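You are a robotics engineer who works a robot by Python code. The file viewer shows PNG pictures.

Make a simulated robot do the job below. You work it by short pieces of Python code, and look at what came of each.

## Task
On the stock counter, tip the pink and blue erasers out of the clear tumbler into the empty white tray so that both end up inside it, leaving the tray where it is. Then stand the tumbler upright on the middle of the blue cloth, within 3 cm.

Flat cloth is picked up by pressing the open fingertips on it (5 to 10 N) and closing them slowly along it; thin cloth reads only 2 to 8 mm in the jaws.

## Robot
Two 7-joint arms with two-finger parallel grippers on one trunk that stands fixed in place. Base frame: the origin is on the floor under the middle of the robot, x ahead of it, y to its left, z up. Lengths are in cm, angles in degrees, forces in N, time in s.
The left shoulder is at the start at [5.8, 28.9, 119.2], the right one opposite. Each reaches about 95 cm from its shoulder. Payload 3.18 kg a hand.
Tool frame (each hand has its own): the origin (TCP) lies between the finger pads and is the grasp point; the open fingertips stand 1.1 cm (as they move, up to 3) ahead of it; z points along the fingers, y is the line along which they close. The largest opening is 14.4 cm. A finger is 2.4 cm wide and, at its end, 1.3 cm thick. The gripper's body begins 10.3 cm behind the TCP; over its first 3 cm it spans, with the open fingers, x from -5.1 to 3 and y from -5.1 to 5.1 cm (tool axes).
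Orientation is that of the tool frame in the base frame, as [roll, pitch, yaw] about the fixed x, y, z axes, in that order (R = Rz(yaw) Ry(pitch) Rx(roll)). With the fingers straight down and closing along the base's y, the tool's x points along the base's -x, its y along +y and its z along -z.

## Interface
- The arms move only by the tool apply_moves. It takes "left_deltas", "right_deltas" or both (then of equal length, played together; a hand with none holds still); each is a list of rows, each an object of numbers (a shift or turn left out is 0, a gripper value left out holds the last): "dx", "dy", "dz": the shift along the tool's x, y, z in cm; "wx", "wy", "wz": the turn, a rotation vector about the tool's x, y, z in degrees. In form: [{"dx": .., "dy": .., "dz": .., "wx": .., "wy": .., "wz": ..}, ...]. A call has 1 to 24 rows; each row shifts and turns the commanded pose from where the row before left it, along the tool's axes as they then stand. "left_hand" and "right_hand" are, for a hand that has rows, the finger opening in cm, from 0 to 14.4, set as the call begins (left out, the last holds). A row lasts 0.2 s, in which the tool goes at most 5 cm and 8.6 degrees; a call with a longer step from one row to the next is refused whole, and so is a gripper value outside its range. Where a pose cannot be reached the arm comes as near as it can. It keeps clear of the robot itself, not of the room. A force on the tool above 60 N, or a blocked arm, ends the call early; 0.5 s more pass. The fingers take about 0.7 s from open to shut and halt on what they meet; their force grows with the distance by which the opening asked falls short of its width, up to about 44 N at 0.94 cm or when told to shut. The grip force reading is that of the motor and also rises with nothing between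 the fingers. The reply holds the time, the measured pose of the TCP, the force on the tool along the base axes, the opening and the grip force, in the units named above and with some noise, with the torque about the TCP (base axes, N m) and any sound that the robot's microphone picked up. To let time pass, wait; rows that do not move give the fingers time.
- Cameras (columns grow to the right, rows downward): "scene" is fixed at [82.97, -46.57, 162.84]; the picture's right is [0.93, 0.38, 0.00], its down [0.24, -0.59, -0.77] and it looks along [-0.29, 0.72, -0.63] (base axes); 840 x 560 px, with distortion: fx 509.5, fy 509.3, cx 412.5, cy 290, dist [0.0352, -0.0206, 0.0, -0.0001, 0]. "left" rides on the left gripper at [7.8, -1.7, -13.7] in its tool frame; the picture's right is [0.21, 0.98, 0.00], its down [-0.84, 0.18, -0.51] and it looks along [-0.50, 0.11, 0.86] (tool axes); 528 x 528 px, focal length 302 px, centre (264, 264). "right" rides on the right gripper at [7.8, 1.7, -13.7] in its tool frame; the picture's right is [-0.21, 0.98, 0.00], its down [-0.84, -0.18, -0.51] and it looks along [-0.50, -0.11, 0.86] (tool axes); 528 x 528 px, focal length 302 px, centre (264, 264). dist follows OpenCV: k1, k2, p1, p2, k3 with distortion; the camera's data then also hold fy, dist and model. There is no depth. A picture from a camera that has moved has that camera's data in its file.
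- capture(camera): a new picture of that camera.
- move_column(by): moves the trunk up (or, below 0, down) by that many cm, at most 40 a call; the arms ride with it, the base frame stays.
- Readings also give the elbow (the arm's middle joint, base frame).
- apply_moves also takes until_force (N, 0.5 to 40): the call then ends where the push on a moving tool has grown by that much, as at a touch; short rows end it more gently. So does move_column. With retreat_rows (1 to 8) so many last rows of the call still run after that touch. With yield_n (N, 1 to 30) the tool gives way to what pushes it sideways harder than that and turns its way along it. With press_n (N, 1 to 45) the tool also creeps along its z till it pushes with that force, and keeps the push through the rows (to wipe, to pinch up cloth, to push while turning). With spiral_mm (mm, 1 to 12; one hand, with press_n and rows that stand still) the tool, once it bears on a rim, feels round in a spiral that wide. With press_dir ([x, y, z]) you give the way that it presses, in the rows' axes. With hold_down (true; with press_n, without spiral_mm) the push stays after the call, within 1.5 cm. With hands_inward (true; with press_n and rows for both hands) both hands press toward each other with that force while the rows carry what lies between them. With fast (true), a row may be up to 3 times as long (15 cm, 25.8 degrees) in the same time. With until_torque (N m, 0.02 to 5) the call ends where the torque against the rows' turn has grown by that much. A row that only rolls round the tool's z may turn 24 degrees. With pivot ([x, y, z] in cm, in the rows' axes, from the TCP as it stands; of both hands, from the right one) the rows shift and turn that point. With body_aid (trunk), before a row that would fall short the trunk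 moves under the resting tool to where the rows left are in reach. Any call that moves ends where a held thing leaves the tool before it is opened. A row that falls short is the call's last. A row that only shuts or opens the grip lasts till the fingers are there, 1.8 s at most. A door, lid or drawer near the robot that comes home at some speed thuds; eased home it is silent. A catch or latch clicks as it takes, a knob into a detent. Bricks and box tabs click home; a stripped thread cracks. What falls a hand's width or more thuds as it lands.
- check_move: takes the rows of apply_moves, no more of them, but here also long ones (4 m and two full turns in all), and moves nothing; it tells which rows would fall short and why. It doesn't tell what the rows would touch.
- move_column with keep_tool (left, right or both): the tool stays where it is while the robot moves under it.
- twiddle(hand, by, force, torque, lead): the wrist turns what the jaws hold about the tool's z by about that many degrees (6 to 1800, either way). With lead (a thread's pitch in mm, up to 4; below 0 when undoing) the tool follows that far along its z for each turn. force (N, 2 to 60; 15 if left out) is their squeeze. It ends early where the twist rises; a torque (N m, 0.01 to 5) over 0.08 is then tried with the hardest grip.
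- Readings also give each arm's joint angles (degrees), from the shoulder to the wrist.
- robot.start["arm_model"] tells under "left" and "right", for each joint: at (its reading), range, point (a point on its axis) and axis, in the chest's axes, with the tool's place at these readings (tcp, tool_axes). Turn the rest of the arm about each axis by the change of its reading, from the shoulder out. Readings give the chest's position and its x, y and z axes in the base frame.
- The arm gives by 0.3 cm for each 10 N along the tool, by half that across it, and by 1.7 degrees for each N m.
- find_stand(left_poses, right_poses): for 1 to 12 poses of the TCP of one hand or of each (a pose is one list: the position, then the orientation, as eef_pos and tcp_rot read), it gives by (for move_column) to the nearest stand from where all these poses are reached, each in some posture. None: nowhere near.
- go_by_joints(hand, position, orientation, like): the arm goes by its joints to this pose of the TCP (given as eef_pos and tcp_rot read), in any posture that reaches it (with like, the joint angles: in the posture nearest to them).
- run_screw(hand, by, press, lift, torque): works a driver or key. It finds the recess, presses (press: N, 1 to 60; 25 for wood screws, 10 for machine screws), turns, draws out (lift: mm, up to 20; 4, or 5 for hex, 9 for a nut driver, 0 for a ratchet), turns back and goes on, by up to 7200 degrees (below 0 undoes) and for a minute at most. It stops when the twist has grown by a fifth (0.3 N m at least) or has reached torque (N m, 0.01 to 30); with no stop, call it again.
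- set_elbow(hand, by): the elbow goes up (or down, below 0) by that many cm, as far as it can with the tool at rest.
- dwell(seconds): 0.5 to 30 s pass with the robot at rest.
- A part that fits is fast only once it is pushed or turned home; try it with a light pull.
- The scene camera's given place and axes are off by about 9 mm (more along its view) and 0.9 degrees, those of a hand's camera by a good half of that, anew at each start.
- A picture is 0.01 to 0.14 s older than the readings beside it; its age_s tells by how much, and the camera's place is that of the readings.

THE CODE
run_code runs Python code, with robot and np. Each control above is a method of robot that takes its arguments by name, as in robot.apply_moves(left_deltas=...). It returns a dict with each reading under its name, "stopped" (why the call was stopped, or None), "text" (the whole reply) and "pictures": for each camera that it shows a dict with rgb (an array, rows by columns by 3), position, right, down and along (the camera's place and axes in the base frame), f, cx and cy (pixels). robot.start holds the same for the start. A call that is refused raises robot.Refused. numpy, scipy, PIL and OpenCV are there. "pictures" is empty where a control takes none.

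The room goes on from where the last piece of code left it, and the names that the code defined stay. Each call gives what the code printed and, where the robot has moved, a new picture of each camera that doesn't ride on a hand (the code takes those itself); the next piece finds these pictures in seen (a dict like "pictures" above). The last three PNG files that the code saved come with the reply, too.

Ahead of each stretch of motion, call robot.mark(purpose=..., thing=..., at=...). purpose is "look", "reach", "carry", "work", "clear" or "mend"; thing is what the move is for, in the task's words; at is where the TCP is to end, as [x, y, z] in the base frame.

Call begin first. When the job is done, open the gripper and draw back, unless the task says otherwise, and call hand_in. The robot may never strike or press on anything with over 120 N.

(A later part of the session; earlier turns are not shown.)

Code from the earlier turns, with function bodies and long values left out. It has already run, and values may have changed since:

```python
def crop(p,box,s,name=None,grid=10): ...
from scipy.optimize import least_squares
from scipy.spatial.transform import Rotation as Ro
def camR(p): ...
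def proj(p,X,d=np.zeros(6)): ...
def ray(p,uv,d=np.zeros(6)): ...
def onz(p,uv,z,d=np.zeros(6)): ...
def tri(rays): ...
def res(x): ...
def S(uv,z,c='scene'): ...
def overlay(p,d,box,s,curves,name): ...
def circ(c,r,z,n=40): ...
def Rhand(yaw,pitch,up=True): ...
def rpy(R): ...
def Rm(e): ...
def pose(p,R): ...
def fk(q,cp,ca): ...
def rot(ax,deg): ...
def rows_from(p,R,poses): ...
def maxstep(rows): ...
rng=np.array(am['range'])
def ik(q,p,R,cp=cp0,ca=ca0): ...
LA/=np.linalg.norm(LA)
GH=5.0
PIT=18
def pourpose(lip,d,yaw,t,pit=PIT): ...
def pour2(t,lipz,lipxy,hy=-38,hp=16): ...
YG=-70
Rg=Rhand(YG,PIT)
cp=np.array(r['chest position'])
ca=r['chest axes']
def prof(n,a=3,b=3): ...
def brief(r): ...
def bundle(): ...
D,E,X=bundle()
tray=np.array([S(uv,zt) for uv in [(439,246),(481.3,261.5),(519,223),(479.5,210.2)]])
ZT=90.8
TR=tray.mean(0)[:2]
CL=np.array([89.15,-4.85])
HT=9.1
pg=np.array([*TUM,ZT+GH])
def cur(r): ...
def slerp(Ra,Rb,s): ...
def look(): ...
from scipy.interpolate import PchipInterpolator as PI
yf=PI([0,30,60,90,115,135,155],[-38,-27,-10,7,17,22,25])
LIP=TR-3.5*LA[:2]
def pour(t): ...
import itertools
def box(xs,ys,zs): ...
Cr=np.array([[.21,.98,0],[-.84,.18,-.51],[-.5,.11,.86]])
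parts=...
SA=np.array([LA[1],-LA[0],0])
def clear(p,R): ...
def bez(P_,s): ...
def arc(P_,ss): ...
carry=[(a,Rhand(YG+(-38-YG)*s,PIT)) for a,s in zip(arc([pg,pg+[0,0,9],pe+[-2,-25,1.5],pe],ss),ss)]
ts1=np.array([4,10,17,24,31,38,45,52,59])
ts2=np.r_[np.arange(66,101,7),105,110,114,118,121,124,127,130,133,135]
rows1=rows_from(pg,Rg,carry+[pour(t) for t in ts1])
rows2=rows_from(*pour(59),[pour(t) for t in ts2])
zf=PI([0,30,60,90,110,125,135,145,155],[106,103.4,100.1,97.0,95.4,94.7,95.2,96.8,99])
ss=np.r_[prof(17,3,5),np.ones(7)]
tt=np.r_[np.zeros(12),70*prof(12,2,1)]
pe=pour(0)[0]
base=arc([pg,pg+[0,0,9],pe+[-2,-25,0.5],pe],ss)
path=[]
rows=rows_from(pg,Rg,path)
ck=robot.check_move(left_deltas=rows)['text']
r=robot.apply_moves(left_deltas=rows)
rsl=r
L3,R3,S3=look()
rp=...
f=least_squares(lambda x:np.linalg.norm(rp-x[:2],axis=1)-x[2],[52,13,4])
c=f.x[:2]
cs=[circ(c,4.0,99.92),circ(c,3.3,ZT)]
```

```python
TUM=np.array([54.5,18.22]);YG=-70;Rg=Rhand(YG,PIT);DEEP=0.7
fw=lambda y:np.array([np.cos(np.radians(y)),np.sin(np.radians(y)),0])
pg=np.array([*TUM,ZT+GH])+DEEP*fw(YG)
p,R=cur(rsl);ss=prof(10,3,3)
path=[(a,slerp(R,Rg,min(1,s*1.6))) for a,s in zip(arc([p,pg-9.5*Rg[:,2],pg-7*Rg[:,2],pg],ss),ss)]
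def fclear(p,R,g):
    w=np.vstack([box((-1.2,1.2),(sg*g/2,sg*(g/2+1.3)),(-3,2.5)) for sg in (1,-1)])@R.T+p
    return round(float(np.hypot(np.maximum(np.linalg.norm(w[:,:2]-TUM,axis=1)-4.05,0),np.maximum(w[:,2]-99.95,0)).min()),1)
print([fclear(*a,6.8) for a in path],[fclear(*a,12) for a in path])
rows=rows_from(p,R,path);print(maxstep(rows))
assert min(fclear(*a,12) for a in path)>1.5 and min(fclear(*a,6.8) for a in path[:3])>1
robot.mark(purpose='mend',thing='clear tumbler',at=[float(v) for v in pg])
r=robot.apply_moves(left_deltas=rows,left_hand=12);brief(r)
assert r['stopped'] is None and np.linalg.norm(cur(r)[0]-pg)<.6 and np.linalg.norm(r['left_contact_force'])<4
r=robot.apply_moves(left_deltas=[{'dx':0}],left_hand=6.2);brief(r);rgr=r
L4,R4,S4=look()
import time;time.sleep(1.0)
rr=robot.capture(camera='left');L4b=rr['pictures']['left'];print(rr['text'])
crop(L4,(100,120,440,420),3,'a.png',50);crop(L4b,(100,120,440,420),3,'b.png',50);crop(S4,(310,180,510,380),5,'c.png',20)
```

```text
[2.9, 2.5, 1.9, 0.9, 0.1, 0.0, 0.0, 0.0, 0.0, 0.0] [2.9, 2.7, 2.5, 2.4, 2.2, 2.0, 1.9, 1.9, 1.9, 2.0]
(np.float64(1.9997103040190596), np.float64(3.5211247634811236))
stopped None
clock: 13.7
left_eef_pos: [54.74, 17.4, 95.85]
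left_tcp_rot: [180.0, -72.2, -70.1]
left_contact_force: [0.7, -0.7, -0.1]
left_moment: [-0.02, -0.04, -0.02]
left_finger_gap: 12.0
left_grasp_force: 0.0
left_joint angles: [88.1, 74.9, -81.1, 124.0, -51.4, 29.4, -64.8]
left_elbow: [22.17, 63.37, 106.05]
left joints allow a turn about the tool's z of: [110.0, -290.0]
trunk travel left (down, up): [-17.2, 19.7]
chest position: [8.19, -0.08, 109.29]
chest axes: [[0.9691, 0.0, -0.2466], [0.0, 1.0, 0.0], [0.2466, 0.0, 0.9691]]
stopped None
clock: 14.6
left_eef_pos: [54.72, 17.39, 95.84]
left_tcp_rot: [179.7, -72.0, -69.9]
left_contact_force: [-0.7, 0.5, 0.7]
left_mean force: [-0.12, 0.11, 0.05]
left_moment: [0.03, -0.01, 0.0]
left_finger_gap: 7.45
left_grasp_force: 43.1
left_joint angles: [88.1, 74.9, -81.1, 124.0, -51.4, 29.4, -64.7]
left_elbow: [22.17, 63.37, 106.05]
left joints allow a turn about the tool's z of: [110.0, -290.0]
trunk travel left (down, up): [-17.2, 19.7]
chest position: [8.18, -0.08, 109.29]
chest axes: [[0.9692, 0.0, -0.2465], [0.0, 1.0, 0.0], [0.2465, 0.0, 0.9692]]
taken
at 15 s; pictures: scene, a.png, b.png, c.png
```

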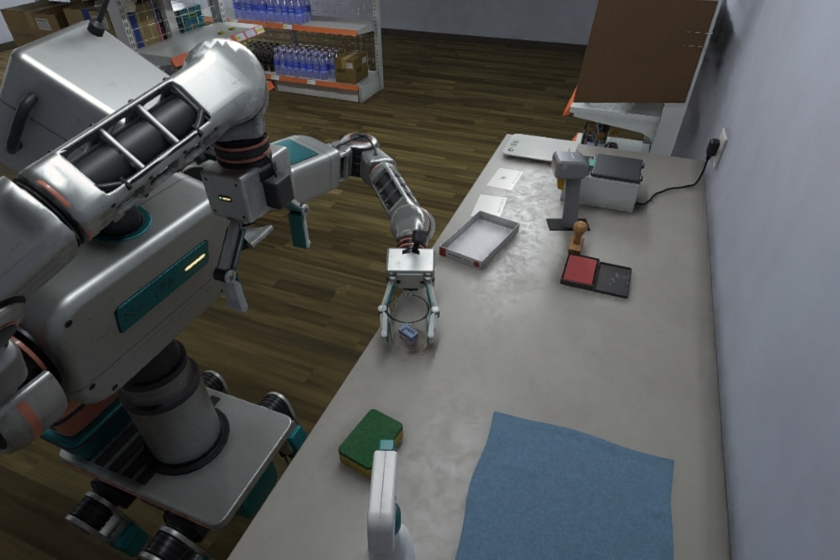

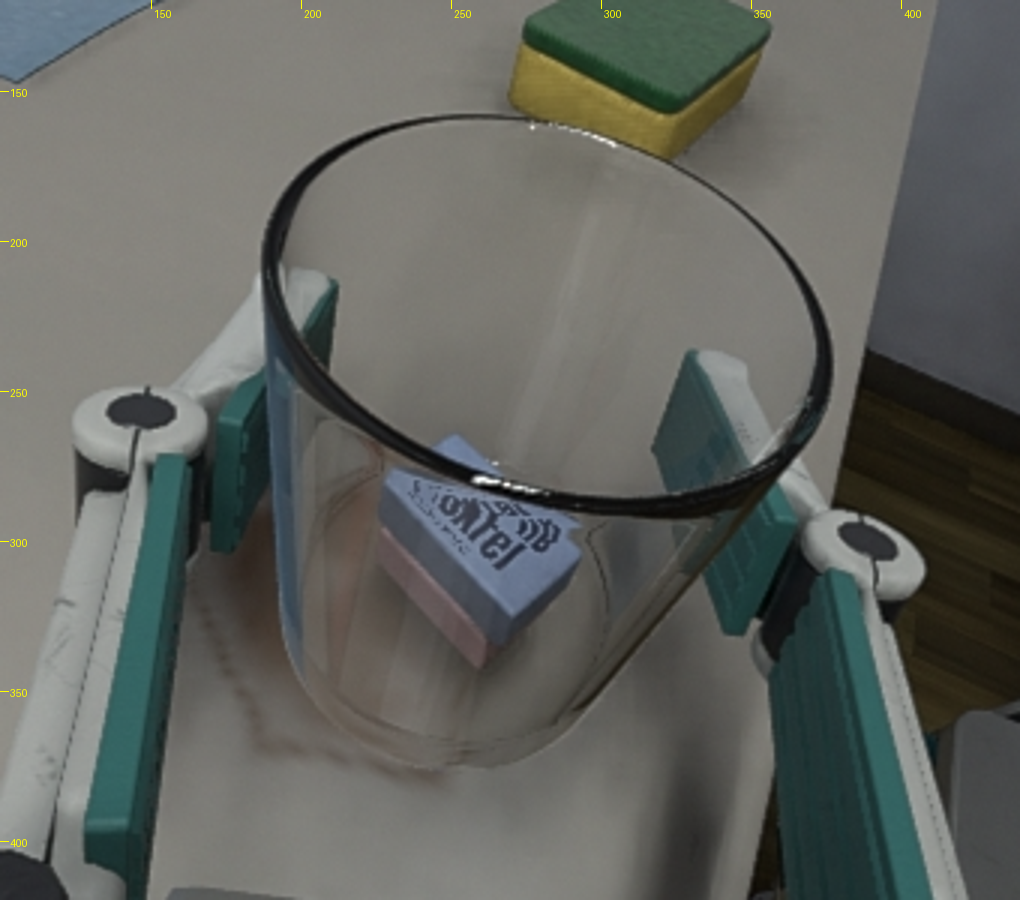

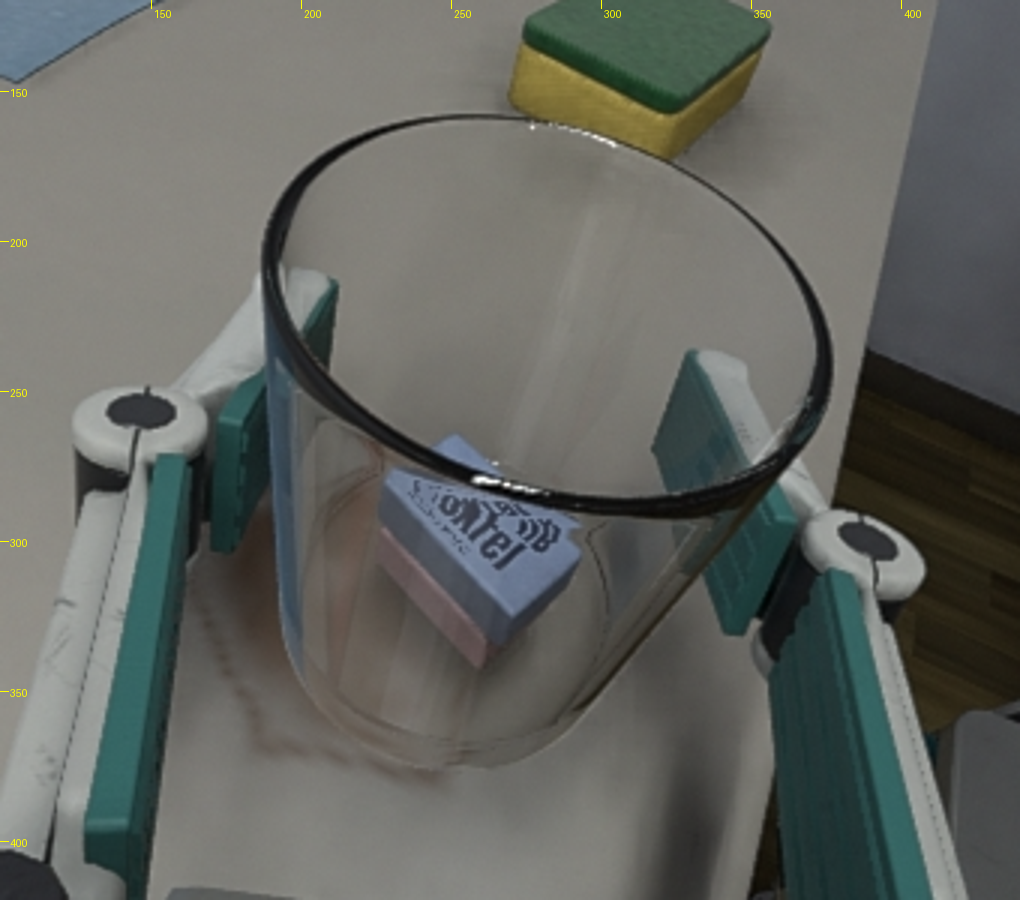

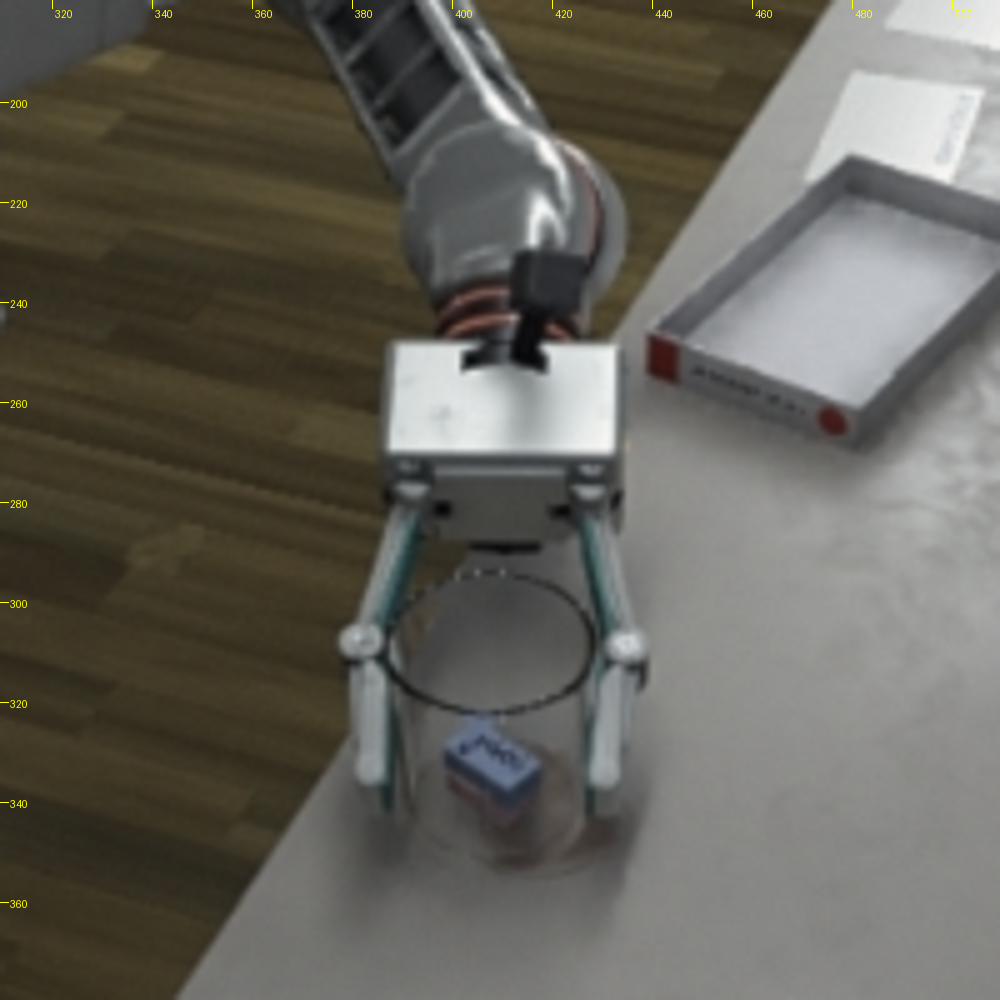

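```python
pl=pg+[0,0,2.5]
rows=rows_from(pg,Rg,[(pg+[0,0,z],Rg) for z in (.4,1.2,2.0,2.5,2.5,2.5)])
robot.mark(purpose='mend',thing='clear tumbler',at=[float(v) for v in pl])
r=robot.apply_moves(left_deltas=rows);brief(r)
L5,R5,S5=look()
crop(L5,(100,120,440,420),3,'a.png',50);crop(S5,(310,180,510,380),5,'c.png',20)
```

```text
stopped None
clock: 16.0
left_eef_pos: [54.58, 17.59, 98.29]
left_tcp_rot: [179.8, -72.0, -69.9]
left_contact_force: [0.6, 0.1, -1.9]
left_mean force: [-0.12, 0.05, -3.11]
left_moment: [0.0, -0.02, -0.01]
left_finger_gap: 7.45
left_grasp_force: 43.6
left_joint angles: [91.1, 75.4, -80.2, 124.5, -53.1, 31.5, -60.8]
left_elbow: [22.26, 63.4, 106.61]
left joints allow a turn about the tool's z of: [120.0, -280.0]
trunk travel left (down, up): [-17.2, 19.7]
chest position: [8.21, -0.07, 109.29]
chest axes: [[0.9691, 0.0, -0.2468], [0.0, 1.0, -0.0001], [0.2468, 0.0001, 0.9691]]
at 16 s; pictures: scene, a.png, c.png
```

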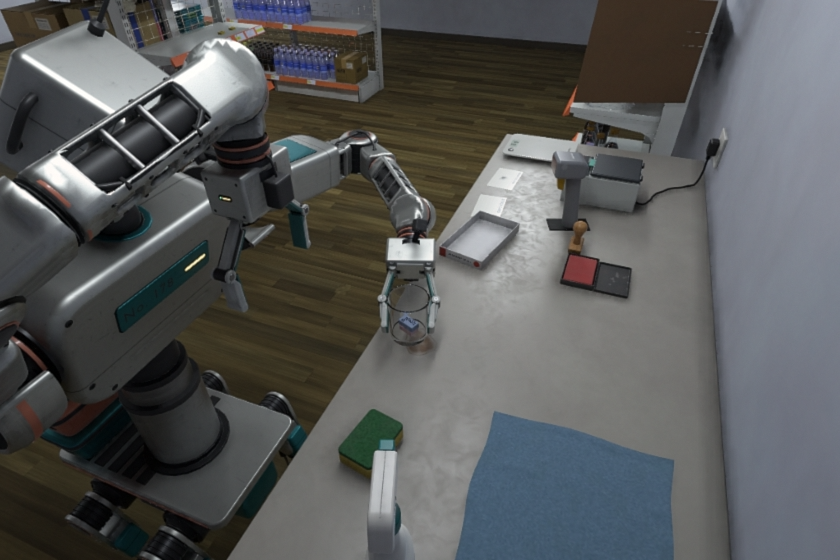

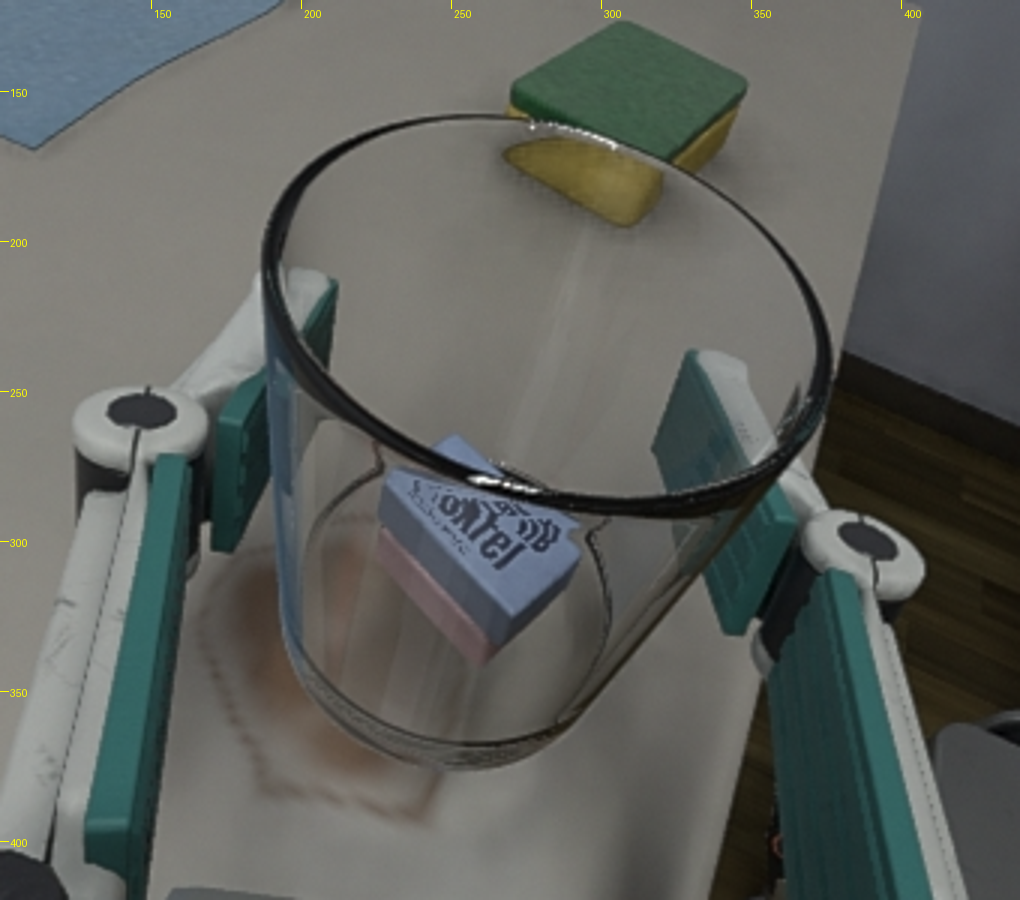

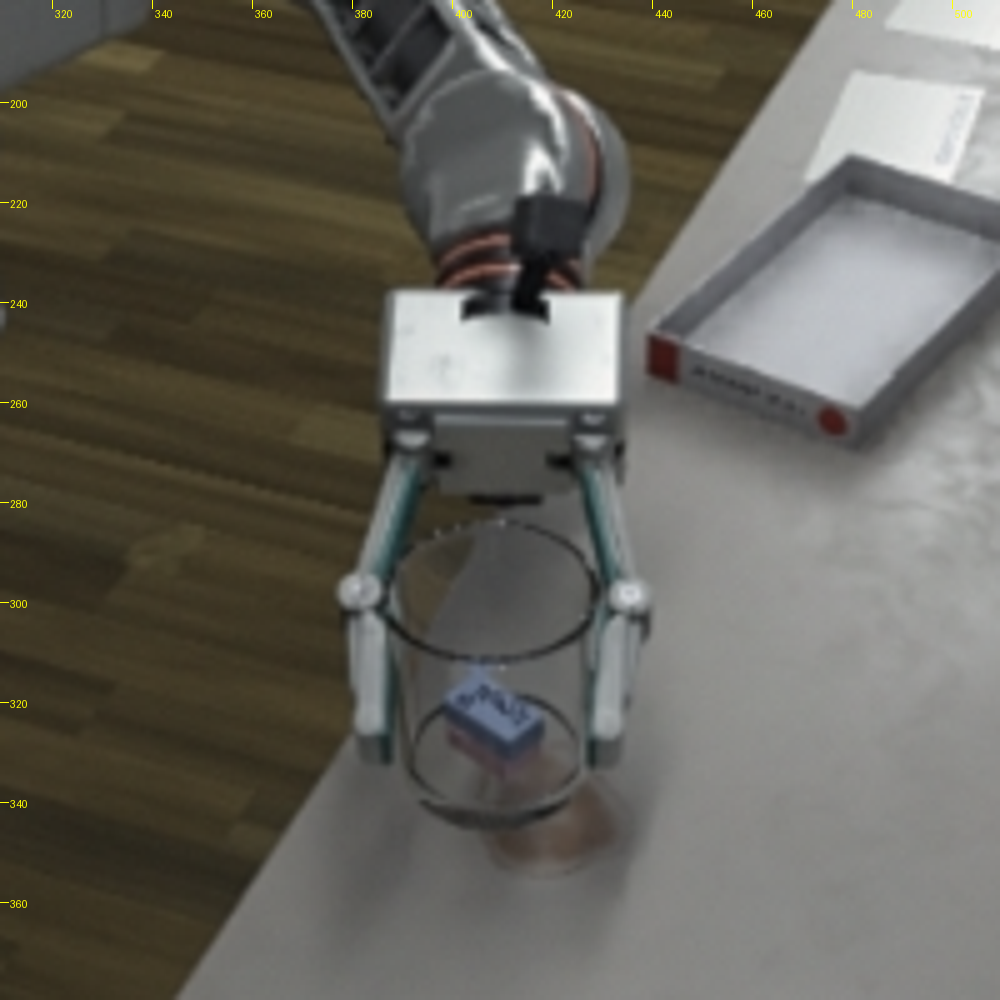

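```python
DEEP=0.8
OFF=Rg.T@(DEEP*fw(YG))   # TCP minus tumbler axis point, tool axes
parts['cup']=np.vstack([circ((0,0),3.3+.7*h/HT,h-GH) for h in np.linspace(0,HT,6)])@Rg-OFF
def pour(t):
    p,R=pourpose([*LIP,float(zf(t))],LA,float(yf(t)),t);return p+R@OFF,R
zf=PI([0,30,60,90,110,125,135,145,155],[106,103.3,100.1,97.2,95.6,94.9,95.4,97,99.2])
ss=np.r_[prof(17,3,5),np.ones(7)]
tt=np.r_[np.zeros(12),70*prof(12,2,1)]
pe=pour(0)[0]
base=arc([pl,pl+[0,5,3],pe+[-1,-15,0.3],pe],ss)
path=[]
for a,s,t in zip(base,ss,tt):
    pp_,Rp_=pour(t)
    path.append((a+pp_-pe,rot([0,0,1],(YG+38)*(1-s))@Rp_))
rows=rows_from(pl,Rg,path);cc=[min(min(v) for v in clear(*a).values()) for a in path];print(maxstep(rows),cc)
ck=robot.check_move(left_deltas=rows)['text'];print(ck)
assert 'every row' in ck and maxstep(rows)[1]<8.6 and min(cc)>1.8
robot.mark(purpose='carry',thing='clear tumbler with the erasers, to the white tray',at=[float(v) for v in path[-1][0]])
r=robot.apply_moves(left_deltas=rows);brief(r);print(path[-1][0],rpy(path[-1][1]))
L6,R6,S6=look()
overlay(L6,D['left'],(0,0,528,528),2,[np.linspace(tray[i-1],tray[i],12) for i in (1,2)],'a.png');crop(S6,(370,120,570,320),5,'c.png',20)
```

```text
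(np.float64(2.4890764030057415), np.float64(7.792821000125692)) [2.8, 3.3, 3.9, 4.6, 5.0, 5.4, 5.6, 5.8, 6.0, 6.1, 4.4, 3.6, 3.4, 3.1, 2.8, 2.6, 2.4, 2.4, 2.3, 2.5, 2.8, 2.7, 2.4, 2.3]
every row is in reach
stopped None
clock: 21.3
left_eef_pos: [56.56, 48.59, 101.18]
left_tcp_rot: [104.1, -16.5, 58.8]
left_contact_force: [0.1, 0.2, -2.8]
left_moment: [0.05, -0.03, -0.01]
left_finger_gap: 7.45
left_grasp_force: 44.2
left_joint angles: [73.5, 110.2, -70.5, 121.9, -2.3, 15.8, -22.1]
left_elbow: [2.36, 63.92, 114.7]
left joints allow a turn about the tool's z of: [200.0, -270.0]
trunk travel left (down, up): [-17.2, 19.7]
chest position: [8.19, -0.06, 109.32]
chest axes: [[0.9693, 0.0, -0.246], [0.0, 1.0, -0.0002], [0.246, 0.0002, 0.9693]]
[ 56.44  48.56 101.34] [104.11 -16.48  59.05]
at 21 s; pictures: scene, a.png, c.png
```

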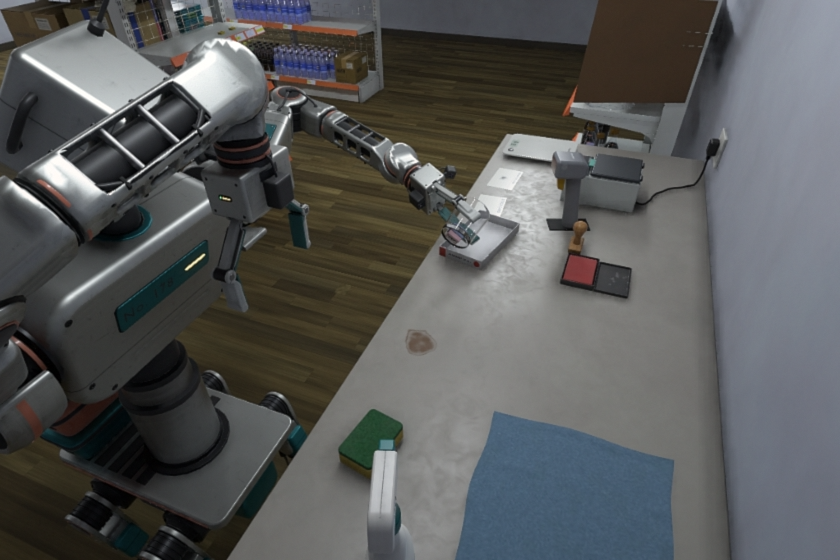

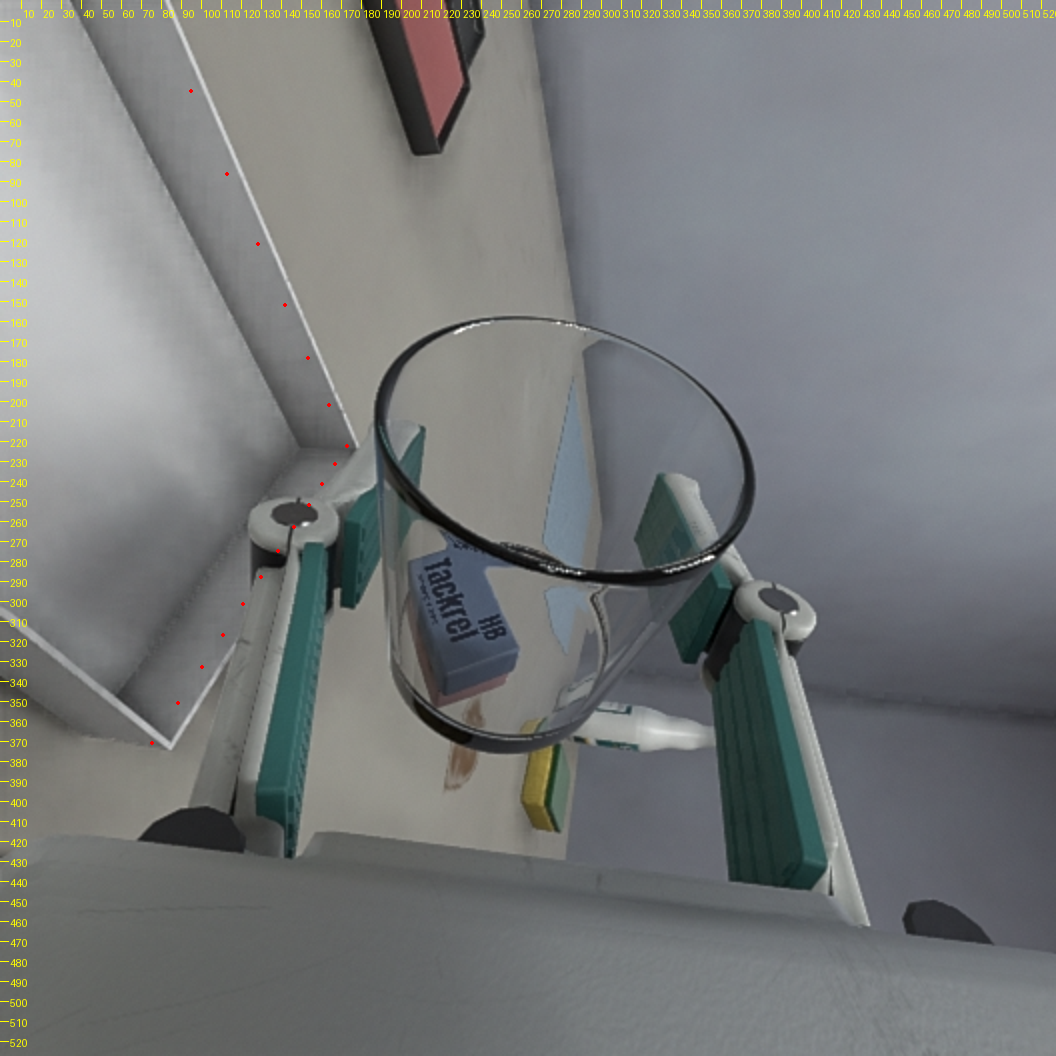

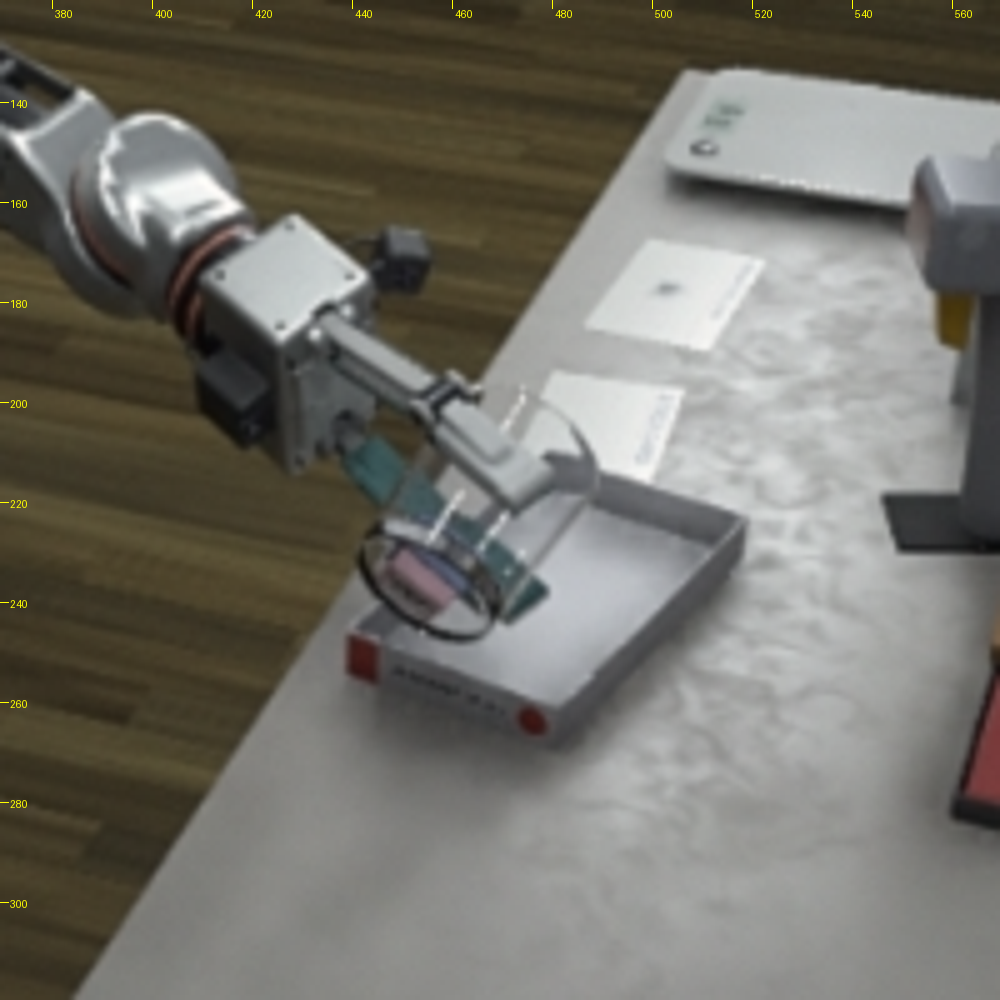

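```python
ts=[74,80,86,92,97,101,104.5,108,111,114,116.5,119,121.5,124,126,128,130,131]
path=[pour(t) for t in ts]
rows=rows_from(*pour(70),path);cc=[min(min(v) for v in clear(*a).values()) for a in path];print(maxstep(rows),cc)
ck=robot.check_move(left_deltas=rows)['text'];print(ck)
assert 'every row' in ck and maxstep(rows)[1]<8.6 and min(cc)>1.3
robot.mark(purpose='work',thing='tip the pink and blue erasers into the white tray',at=[float(v) for v in path[-1][0]])
r=robot.apply_moves(left_deltas=rows);brief(r);print(path[-1][0],rpy(path[-1][1]))
L7,R7,S7=look()
crop(L7,(0,0,528,528),2,'a.png',50);crop(S7,(370,120,570,320),5,'c.png',20)
```

```text
(np.float64(0.4073118093058437), np.float64(6.943426199651006)) [2.2, 2.1, 2.0, 1.8, 1.6, 1.5, 1.5, 1.4, 1.5, 1.5, 1.5, 1.6, 1.6, 1.5, 1.5, 1.6, 1.7, 1.7]
every row is in reach
stopped None
clock: 25.2
left_eef_pos: [57.29, 52.83, 100.56]
left_tcp_rot: [107.1, 48.7, 54.7]
left_contact_force: [0.9, -0.1, -3.6]
left_moment: [0.02, -0.06, 0.03]
left_finger_gap: 7.45
left_grasp_force: 43.8
left_joint angles: [41.4, 103.1, -45.5, 93.7, -6.1, 61.9, 19.0]
left_elbow: [9.15, 64.96, 115.08]
left joints allow a turn about the tool's z of: [200.0, -210.0]
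trunk travel left (down, up): [-17.2, 19.7]
chest position: [8.19, -0.07, 109.31]
chest axes: [[0.9692, 0.0, -0.2462], [0.0, 1.0, -0.0002], [0.2462, 0.0001, 0.9692]]
[ 57.26  52.9  100.49] [107.13  48.83  54.62]
at 25 s; pictures: scene, a.png, c.png
```

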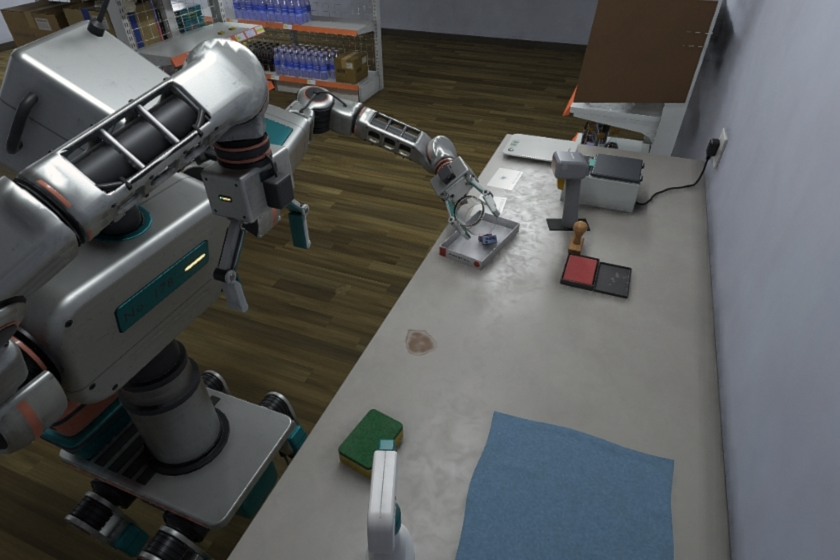

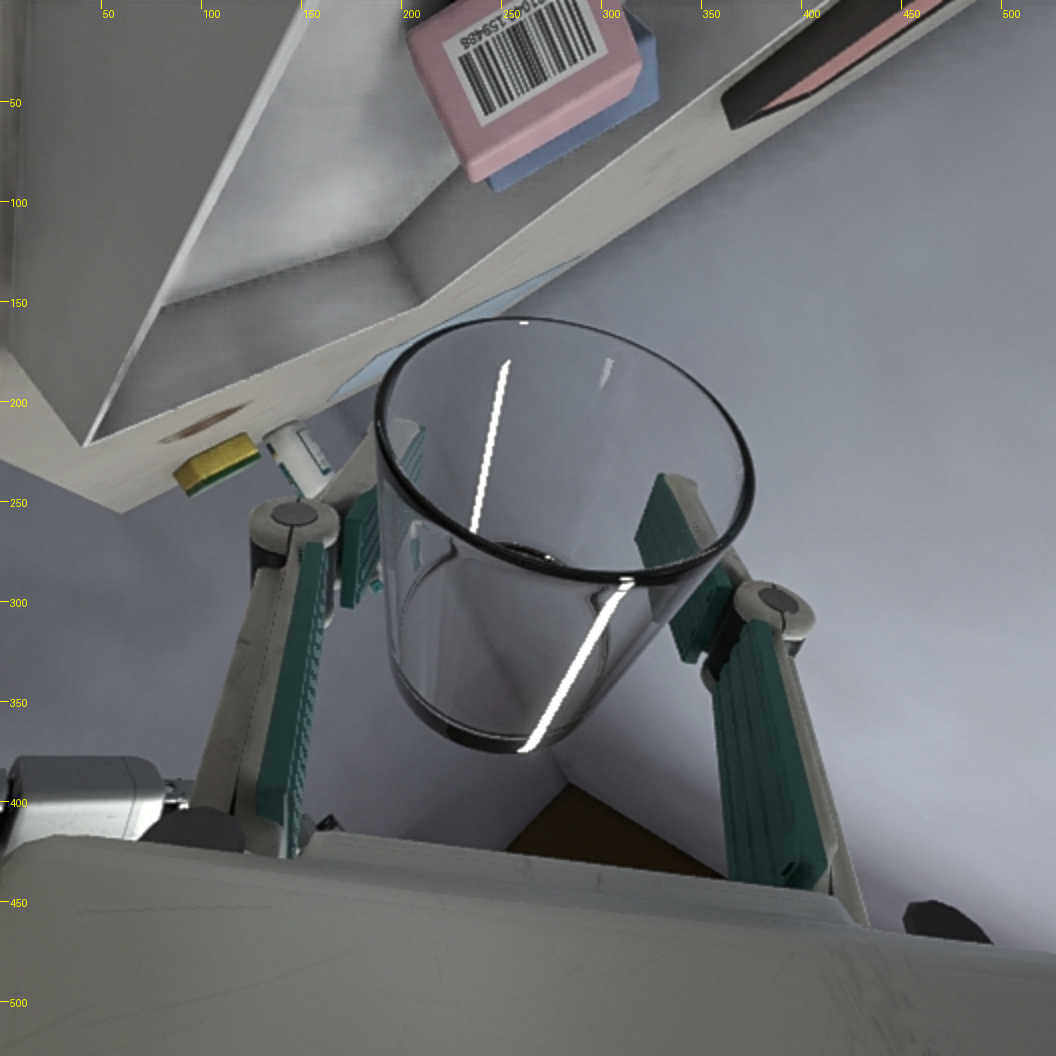

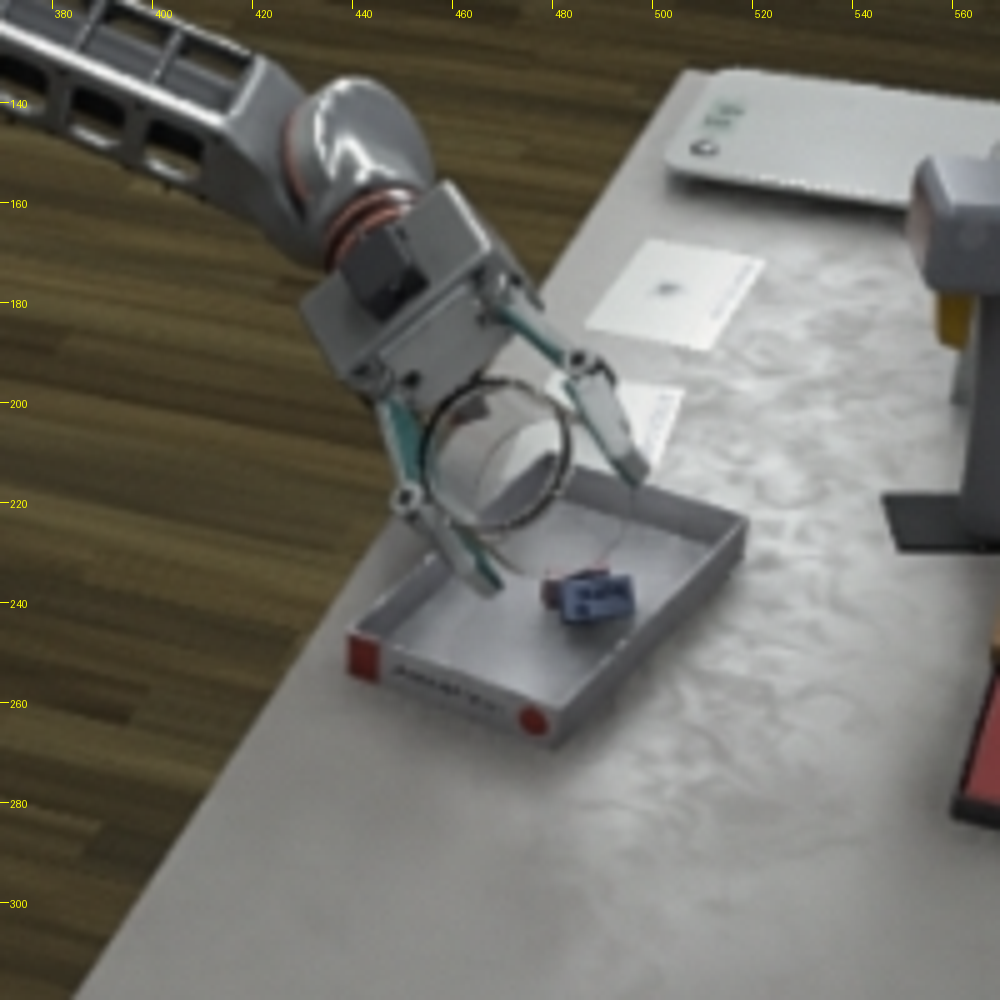

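```python
rpo=r
YC=-50;Rc=Rhand(YC,PIT)
pc=np.array([*CL,ZT+.15+GH])+Rc@OFF
ph=pc+[0,0,1.5]
ps=pour(131)[0]
ss=prof(24,6,4);tt=np.r_[131*(1-prof(21,2,2)),np.zeros(3)]
base=arc([ps,ps+[2,-5,6],ph+[-3,5,9],ph],ss)
path=[(a,rot([0,0,1],(YC+38)*min(1,s*1.5))@pour(max(t,0))[1]) for a,s,t in zip(base,ss,tt)]
rows=rows_from(*pour(131),path);cc=[min(min(v) for v in clear(*a).values()) for a in path];print(maxstep(rows),cc)
q=np.array(r['left_joint angles'])
for (p,R),t in zip(path,tt):
    q,e=ik(q,p,R,cp,ca);pts,_=fk(q,cp,ca);print(round(t),np.round(q),round(e,2),'tcp',p,'wr',pts[5],'el',pts[3])
print(robot.check_move(left_deltas=rows)['text'])
print(robot.check_move(left_deltas=rows_from(*pour(131),path[1::2]+[(pc-[0,0,1],Rc),(pc-12*Rc[:,2],Rc)]))['text'])
```

```text
(np.float64(3.622353524988968), np.float64(8.41053862008849)) [2.1, 2.7, 3.3, 3.6, 4.1, 5.2, 6.2, 7.9, 8.0, 8.2, 8.4, 8.3, 7.9, 7.5, 7.2, 6.9, 6.6, 6.2, 5.8, 5.1, 4.2, 3.2, 2.2, 1.7]
129 [ 41. 104. -45.  95.  -7.  60.  19.] 0.0 tcp [ 57.41  52.55 100.84] wr [ 40.94  70.73 106.16] el [  9.12  64.67 115.57]
124 [ 42. 105. -43.  97.  -8.  56.  19.] 0.01 tcp [ 57.78  51.76 101.39] wr [ 41.01  69.39 107.5 ] el [  8.79  64.52 116.26]
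117 [ 42. 106. -41. 101.  -9.  49.  20.] 0.01 tcp [ 58.42  50.48 101.99] wr [ 41.11  67.22 109.07] el [  8.46  64.34 117.04]
110 [ 41. 106. -38. 105. -11.  41.  21.] 0.01 tcp [ 59.34  48.72 102.58] wr [ 41.47  64.54 110.34] el [  8.5   64.23 117.49]
103 [ 38. 106. -33. 109. -14.  33.  22.] 0.02 tcp [ 60.52  46.49 103.13] wr [ 42.06  61.44 111.23] el [  9.06  64.21 117.65]
97 [ 31. 106. -24. 113. -17.  25.  25.] 0.04 tcp [ 61.98  43.79 103.61] wr [ 42.95  58.   111.74] el [ 10.35  64.18 117.82]
90 [ 18. 106. -10. 116. -19.  16.  25.] 0.07 tcp [ 63.7   40.63 104.02] wr [ 44.17  54.29 111.92] el [ 12.52  63.92 118.51]
83 [  4. 107.   3. 117. -19.   7.  24.] 0.06 tcp [ 65.44  37.47 104.31] wr [ 45.48  50.79 111.69] el [ 15.11  63.45 119.16]
76 [ -9. 109.  17. 118. -21.  -0.  23.] 0.05 tcp [ 67.19  34.3  104.5 ] wr [ 46.91  47.55 111.12] el [ 18.    62.85 119.35]
69 [-22. 112.  28. 118. -24.  -6.  22.] 0.04 tcp [ 68.95  31.13 104.62] wr [ 48.55  44.59 110.36] el [ 21.08  62.   119.31]
62 [-31. 116.  36. 116. -29. -11.  22.] 0.03 tcp [ 70.71  27.97 104.65] wr [ 50.4   41.87 109.59] el [ 24.22  60.79 119.31]
55 [-38. 120.  42. 113. -35. -14.  22.] 0.03 tcp [ 72.48  24.81 104.62] wr [ 52.47  39.35 108.9 ] el [ 27.3   59.26 119.27]
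48 [-44. 124.  48. 110. -41. -15.  21.] 0.04 tcp [ 74.25  21.65 104.52] wr [ 54.78  37.04 108.24] el [ 30.2   57.6  118.81]
41 [-50. 128.  53. 105. -50. -14.  21.] 0.06 tcp [ 76.02  18.5  104.35] wr [ 57.29  34.84 107.77] el [ 32.9   55.82 117.93]
34 [-55. 132.  60. 100. -60. -10.  21.] 0.1 tcp [ 77.8   15.35 104.09] wr [ 59.91  32.61 107.56] el [ 35.39  53.98 116.52]
28 [-62. 136.  68.  94. -71.  -4.  19.] 0.2 tcp [ 79.57  12.21 103.76] wr [ 62.43  30.13 107.63] el [ 37.7   52.06 114.37]
21 [-66. 141.  74.  88. -70.   1.   8.] 0.9 tcp [ 81.34   9.08 103.32] wr [ 64.6   27.23 107.92] el [ 39.84  49.57 113.03]
14 [-66. 147.  74.  82. -49.   5. -21.] 0.9 tcp [ 83.1    5.97 102.76] wr [ 66.86  24.32 108.36] el [ 41.8   46.35 113.35]
7 [-66. 147.  75.  82. -66.   7. -12.] 12.11 tcp [ 84.86   2.88 102.03] wr [ 66.64  23.58 108.81] el [ 41.94  46.09 113.42]
2 [-66. 147.  75.  84. -82.   8.  -1.] 24.27 tcp [ 86.59  -0.15 101.07] wr [ 66.    22.89 108.85] el [ 41.94  46.09 113.44]
0 [-66. 147.  75.  85. -92.   8.   7.] 33.68 tcp [ 87.93  -2.49 100.02] wr [ 65.51  22.46 108.5 ] el [ 41.94  46.09 113.42]
0 [-66. 147.  74.  86. -99.   7.  14.] 40.91 tcp [88.88 -4.13 98.96] wr [ 65.18  22.27 107.89] el [ 41.94  46.1  113.37]
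0 [ -66.  147.   73.   86. -104.    7.   20.] 45.33 tcp [89.44 -5.08 98.02] wr [ 64.98  22.21 107.35] el [ 41.94  46.11 113.33]
0 [ -66.  147.   72.   87. -108.    6.   24.] 47.23 tcp [89.66 -5.46 97.45] wr [ 64.88  22.2  107.02] el [ 41.94  46.12 113.3 ]
every row is in reach
every row is in reach
at 25 s; pictures: scene
```

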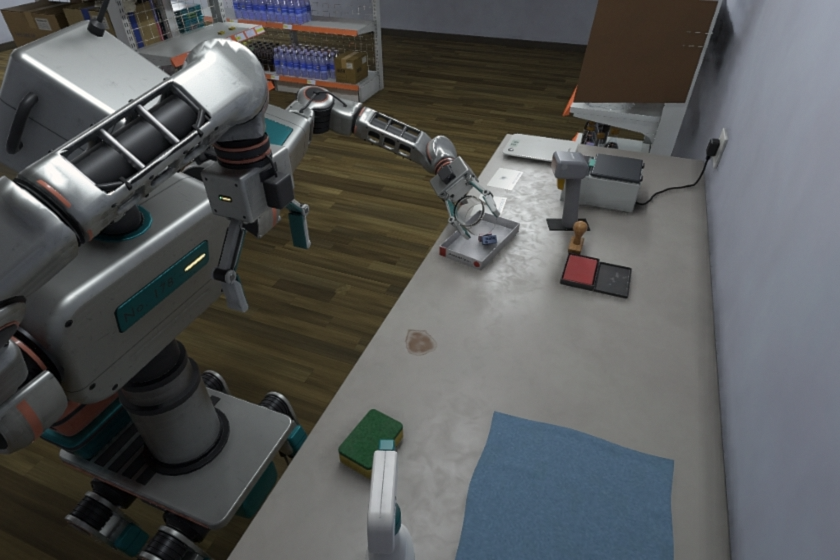

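```python
ck=robot.check_move(left_deltas=rows);print({k:v for k,v in ck.items() if k!='pictures'})
def ik2(q,p,R,w):
    qn=np.array([80,60,-70,100,-40,30,-50])
    def f(x):
        pts,T=fk(x,cp,ca)
        return np.concatenate([(pts[-1]-p)*5,np.degrees(Ro.from_matrix(T@R.T).as_rotvec())*3,(x-q)*.05,w*(x-rng.mean(1))])
    s=least_squares(f,np.clip(q,rng[:,0]+.1,rng[:,1]-.1),bounds=(rng[:,0],rng[:,1]));return s.x,np.abs(s.fun[:6]).max()
# probe which limit check_move meets when pushed on past the end
for ext in ([12,0,0],[-10,-25,0],[-25,-15,0]):
    print(ext,robot.check_move(left_deltas=rows_from(*pour(131),path[:22]+[path[-1],(ph+ext,Rc)]))['text'])
N=36
ss2=prof(N,22,4);tt2=np.r_[131*(1-prof(21,2,2)),np.zeros(N-21)]
base=arc([ps,ps+[1,-5,5],ph+[-3,5,8],ph],ss2)
path2=[(a,rot([0,0,1],(YC+38)*min(1,s*2.5))@pour(max(t,0))[1]) for a,s,t in zip(base,ss2,tt2)]
q=np.array(r['left_joint angles'])
for i,((p,R),t) in enumerate(zip(path2,tt2)):
    q,e=ik(q,p,R,cp,ca);pts,_=fk(q,cp,ca)
    if i%2: print(round(t),np.round(q),round(e,2),'tcp',p,'el',pts[3])
```

```text
{'stopped': None, 'text': 'every row is in reach', 'every row is in reach': ''}
[12, 0, 0] left hand would fall short: row 24 (row 24: the arm is stretched; short by 7.9 cm and 0.0 degrees; the last pose is in reach with the trunk moved by -15.0 cm; with body_aid the robot looks for a place from which the rows are in reach)
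[-10, -25, 0] every row is in reach
[-25, -15, 0] left hand would fall short: row 24 (row 24: joint 5 at its end (1 is at the shoulder); short by 5.0 cm and 0.0 degrees; another posture of the arm reaches the last pose; with body_aid the robot looks for a place from which the rows are in reach)
124 [ 42. 105. -45.  96.  -7.  57.  17.] 0.01 tcp [ 57.34  52.61 100.74] el [  8.61  64.5  116.31]
110 [ 45. 108. -46. 103.  -7.  46.  13.] 0.01 tcp [ 57.6   51.87 101.18] el [  7.18  64.03 117.95]
97 [ 49. 110. -48. 109.  -8.  34.   7.] 0.01 tcp [ 58.12  50.65 101.68] el [  6.04  63.84 118.24]
83 [ 55. 108. -51. 115.  -9.  24.  -2.] 0.02 tcp [ 58.92  48.95 102.18] el [  5.59  64.09 117.02]
69 [ 64. 105. -58. 118. -10.  17. -14.] 0.03 tcp [ 60.    46.79 102.63] el [  6.12  64.67 114.36]
55 [ 72. 100. -64. 118. -12.  15. -30.] 0.04 tcp [ 61.36  44.18 103.03] el [  7.88  65.13 111.79]
41 [ 76.  94. -66. 115. -15.  18. -44.] 0.02 tcp [ 63.    41.12 103.38] el [ 10.79  65.29 109.86]
28 [ 78.  88. -65. 112. -32.  23. -46.] 0.03 tcp [ 64.92  37.61 103.65] el [ 14.57  65.03 108.06]
14 [ 85.  80. -67. 108. -51.  30. -44.] 0.02 tcp [ 67.11  33.65 103.83] el [ 19.14  64.13 106.88]
2 [ 92.  72. -71. 104. -65.  36. -44.] 0.01 tcp [ 69.58  29.25 103.91] el [ 24.15  62.44 106.74]
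0 [ 96.  64. -75. 102. -75.  34. -36.] 0.02 tcp [ 72.32  24.42 103.86] el [ 28.54  60.27 106.97]
0 [ 99.  56. -79.  98. -82.  31. -27.] 0.02 tcp [ 75.27  19.26 103.65] el [ 32.88  57.3  107.29]
0 [101.  48. -81.  93. -87.  28. -20.] 0.02 tcp [ 78.23  14.11 103.27] el [ 36.87  53.61 107.61]
0 [101.  39. -83.  85. -90.  27. -17.] 0.01 tcp [ 81.19   8.99 102.67] el [ 40.36  49.22 107.7 ]
0 [101.  30. -84.  76. -90.  26. -17.] 0.01 tcp [ 84.15   3.91 101.76] el [ 43.23  44.1  107.34]
0 [100.  20. -82.  64. -88.  26. -23.] 0.03 tcp [ 87.07  -1.07 100.34] el [ 45.32  38.15 106.3 ]
0 [ 97.  12. -79.  54. -85.  27. -31.] 0.03 tcp [88.99 -4.33 98.64] el [ 46.14  33.44 105.02]
0 [ 96.   9. -78.  49. -83.  27. -36.] 0.01 tcp [89.66 -5.46 97.45] el [ 46.24  31.51 104.23]
at 25 s; pictures: scene
```

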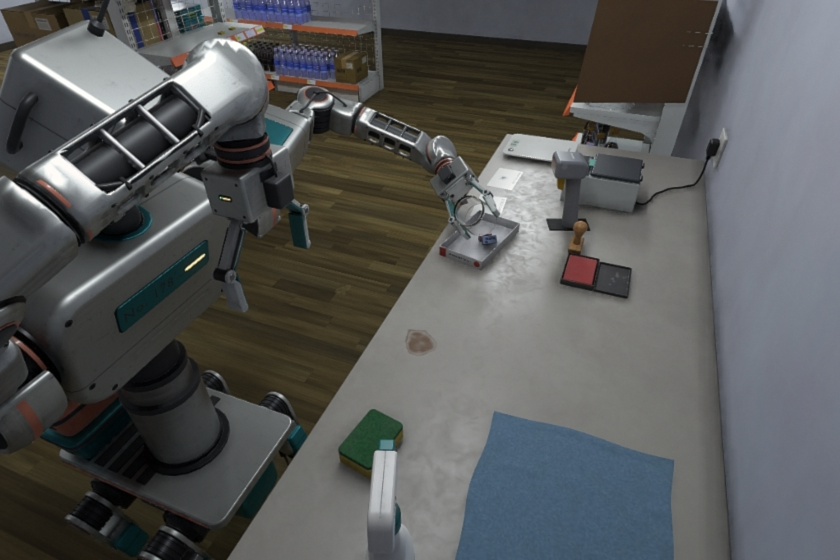

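```python
ctrl=[ps,ps+[1,-5,5.5],ph+[-3,5,6],ph]
s1=0.36*prof(22,17,2);t1=np.r_[131*(1-prof(21,2,2)),0]
s2=0.36+0.64*prof(16,2,4)
mk=lambda ss,tt:[(a,rot([0,0,1],(YC+38)*min(1,s*2.5))@pour(max(t,0))[1]) for a,s,t in zip(arc(ctrl,ss),ss,tt)]
A=mk(s1,t1);B=mk(s2,np.zeros(16))
ra=rows_from(*pour(131),A);rb=rows_from(*A[-1],B)
cc=[min(min(v) for v in clear(*a).values()) for a in A+B];print(maxstep(ra),maxstep(rb),cc)
assert 'every row' in robot.check_move(left_deltas=ra)['text'] and min(cc)>1.5 and maxstep(ra)[1]<8.6
robot.mark(purpose='carry',thing='clear tumbler, to the middle of the blue cloth',at=[float(v) for v in pc])
r=robot.apply_moves(left_deltas=ra);brief(r)
assert r['stopped'] is None and r['left_joint angles'][1]<90
assert 'every row' in robot.check_move(left_deltas=rb)['text']
r=robot.apply_moves(left_deltas=rb);brief(r);print(B[-1][0],rpy(B[-1][1]))
L8,R8,S8=look()
p,R=cur(r);ax=p-R@OFF
cl=np.array([X['cloth'+k] for k in 'ABCD'])
cs=[circ(ax,4.0,ax[2]+HT-GH),circ(ax,3.3,ax[2]-GH),cl,np.array([[*CL,90.93]])]
overlay(L8,D['left'],(0,0,528,528),2,cs,'a.png');overlay(R8,D['right'],(190,290,430,470),5,cs,'b.png');overlay(S8,D['scene'],(420,330,720,560),4,cs,'c.png')
```

```text
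(np.float64(1.9608638937978333), np.float64(8.287883149514114)) (np.float64(3.3519004519824276), np.float64(0.707738157795664)) [1.8, 2.1, 2.2, 2.2, 2.3, 2.5, 2.8, 3.1, 3.2, 3.5, 3.9, 4.2, 4.0, 4.0, 4.3, 4.8, 5.5, 6.3, 7.3, 7.6, 7.7, 7.7, 7.7, 7.7, 7.6, 7.4, 7.2, 7.0, 6.7, 6.4, 6.0, 5.5, 4.9, 4.2, 3.5, 2.7, 2.1, 1.7]
stopped None
clock: 30.2
left_eef_pos: [68.31, 31.56, 103.36]
left_tcp_rot: [179.7, -71.9, -48.5]
left_contact_force: [0.3, -0.1, -2.6]
left_moment: [0.0, -0.03, -0.05]
left_finger_gap: 7.45
left_grasp_force: 43.3
left_joint angles: [89.1, 75.2, -68.4, 105.6, -64.9, 37.2, -47.8]
left_elbow: [22.1, 63.38, 106.78]
left joints allow a turn about the tool's z of: [120.0, -260.0]
trunk travel left (down, up): [-17.2, 19.7]
chest position: [8.19, -0.08, 109.31]
chest axes: [[0.9692, 0.0, -0.2461], [0.0, 1.0, 0.0], [0.2461, 0.0, 0.9692]]
stopped None
clock: 33.9
left_eef_pos: [89.71, -5.5, 97.44]
left_tcp_rot: [179.6, -72.0, -49.7]
left_contact_force: [0.5, -0.6, -2.6]
left_moment: [-0.02, -0.02, 0.0]
left_finger_gap: 7.45
left_grasp_force: 42.5
left_joint angles: [96.2, 9.0, -77.9, 49.3, -83.0, 27.2, -35.2]
left_elbow: [46.4, 31.49, 104.3]
left joints allow a turn about the tool's z of: [130.0, -290.0]
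trunk travel left (down, up): [-17.2, 19.7]
chest position: [8.26, 0.0, 109.23]
chest axes: [[0.9688, 0.0, -0.248], [0.0, 1.0, 0.0], [0.248, 0.0, 0.9688]]
[89.66 -5.46 97.45] [180. -72. -50.]
at 34 s; pictures: scene, a.png, b.png, c.png
```

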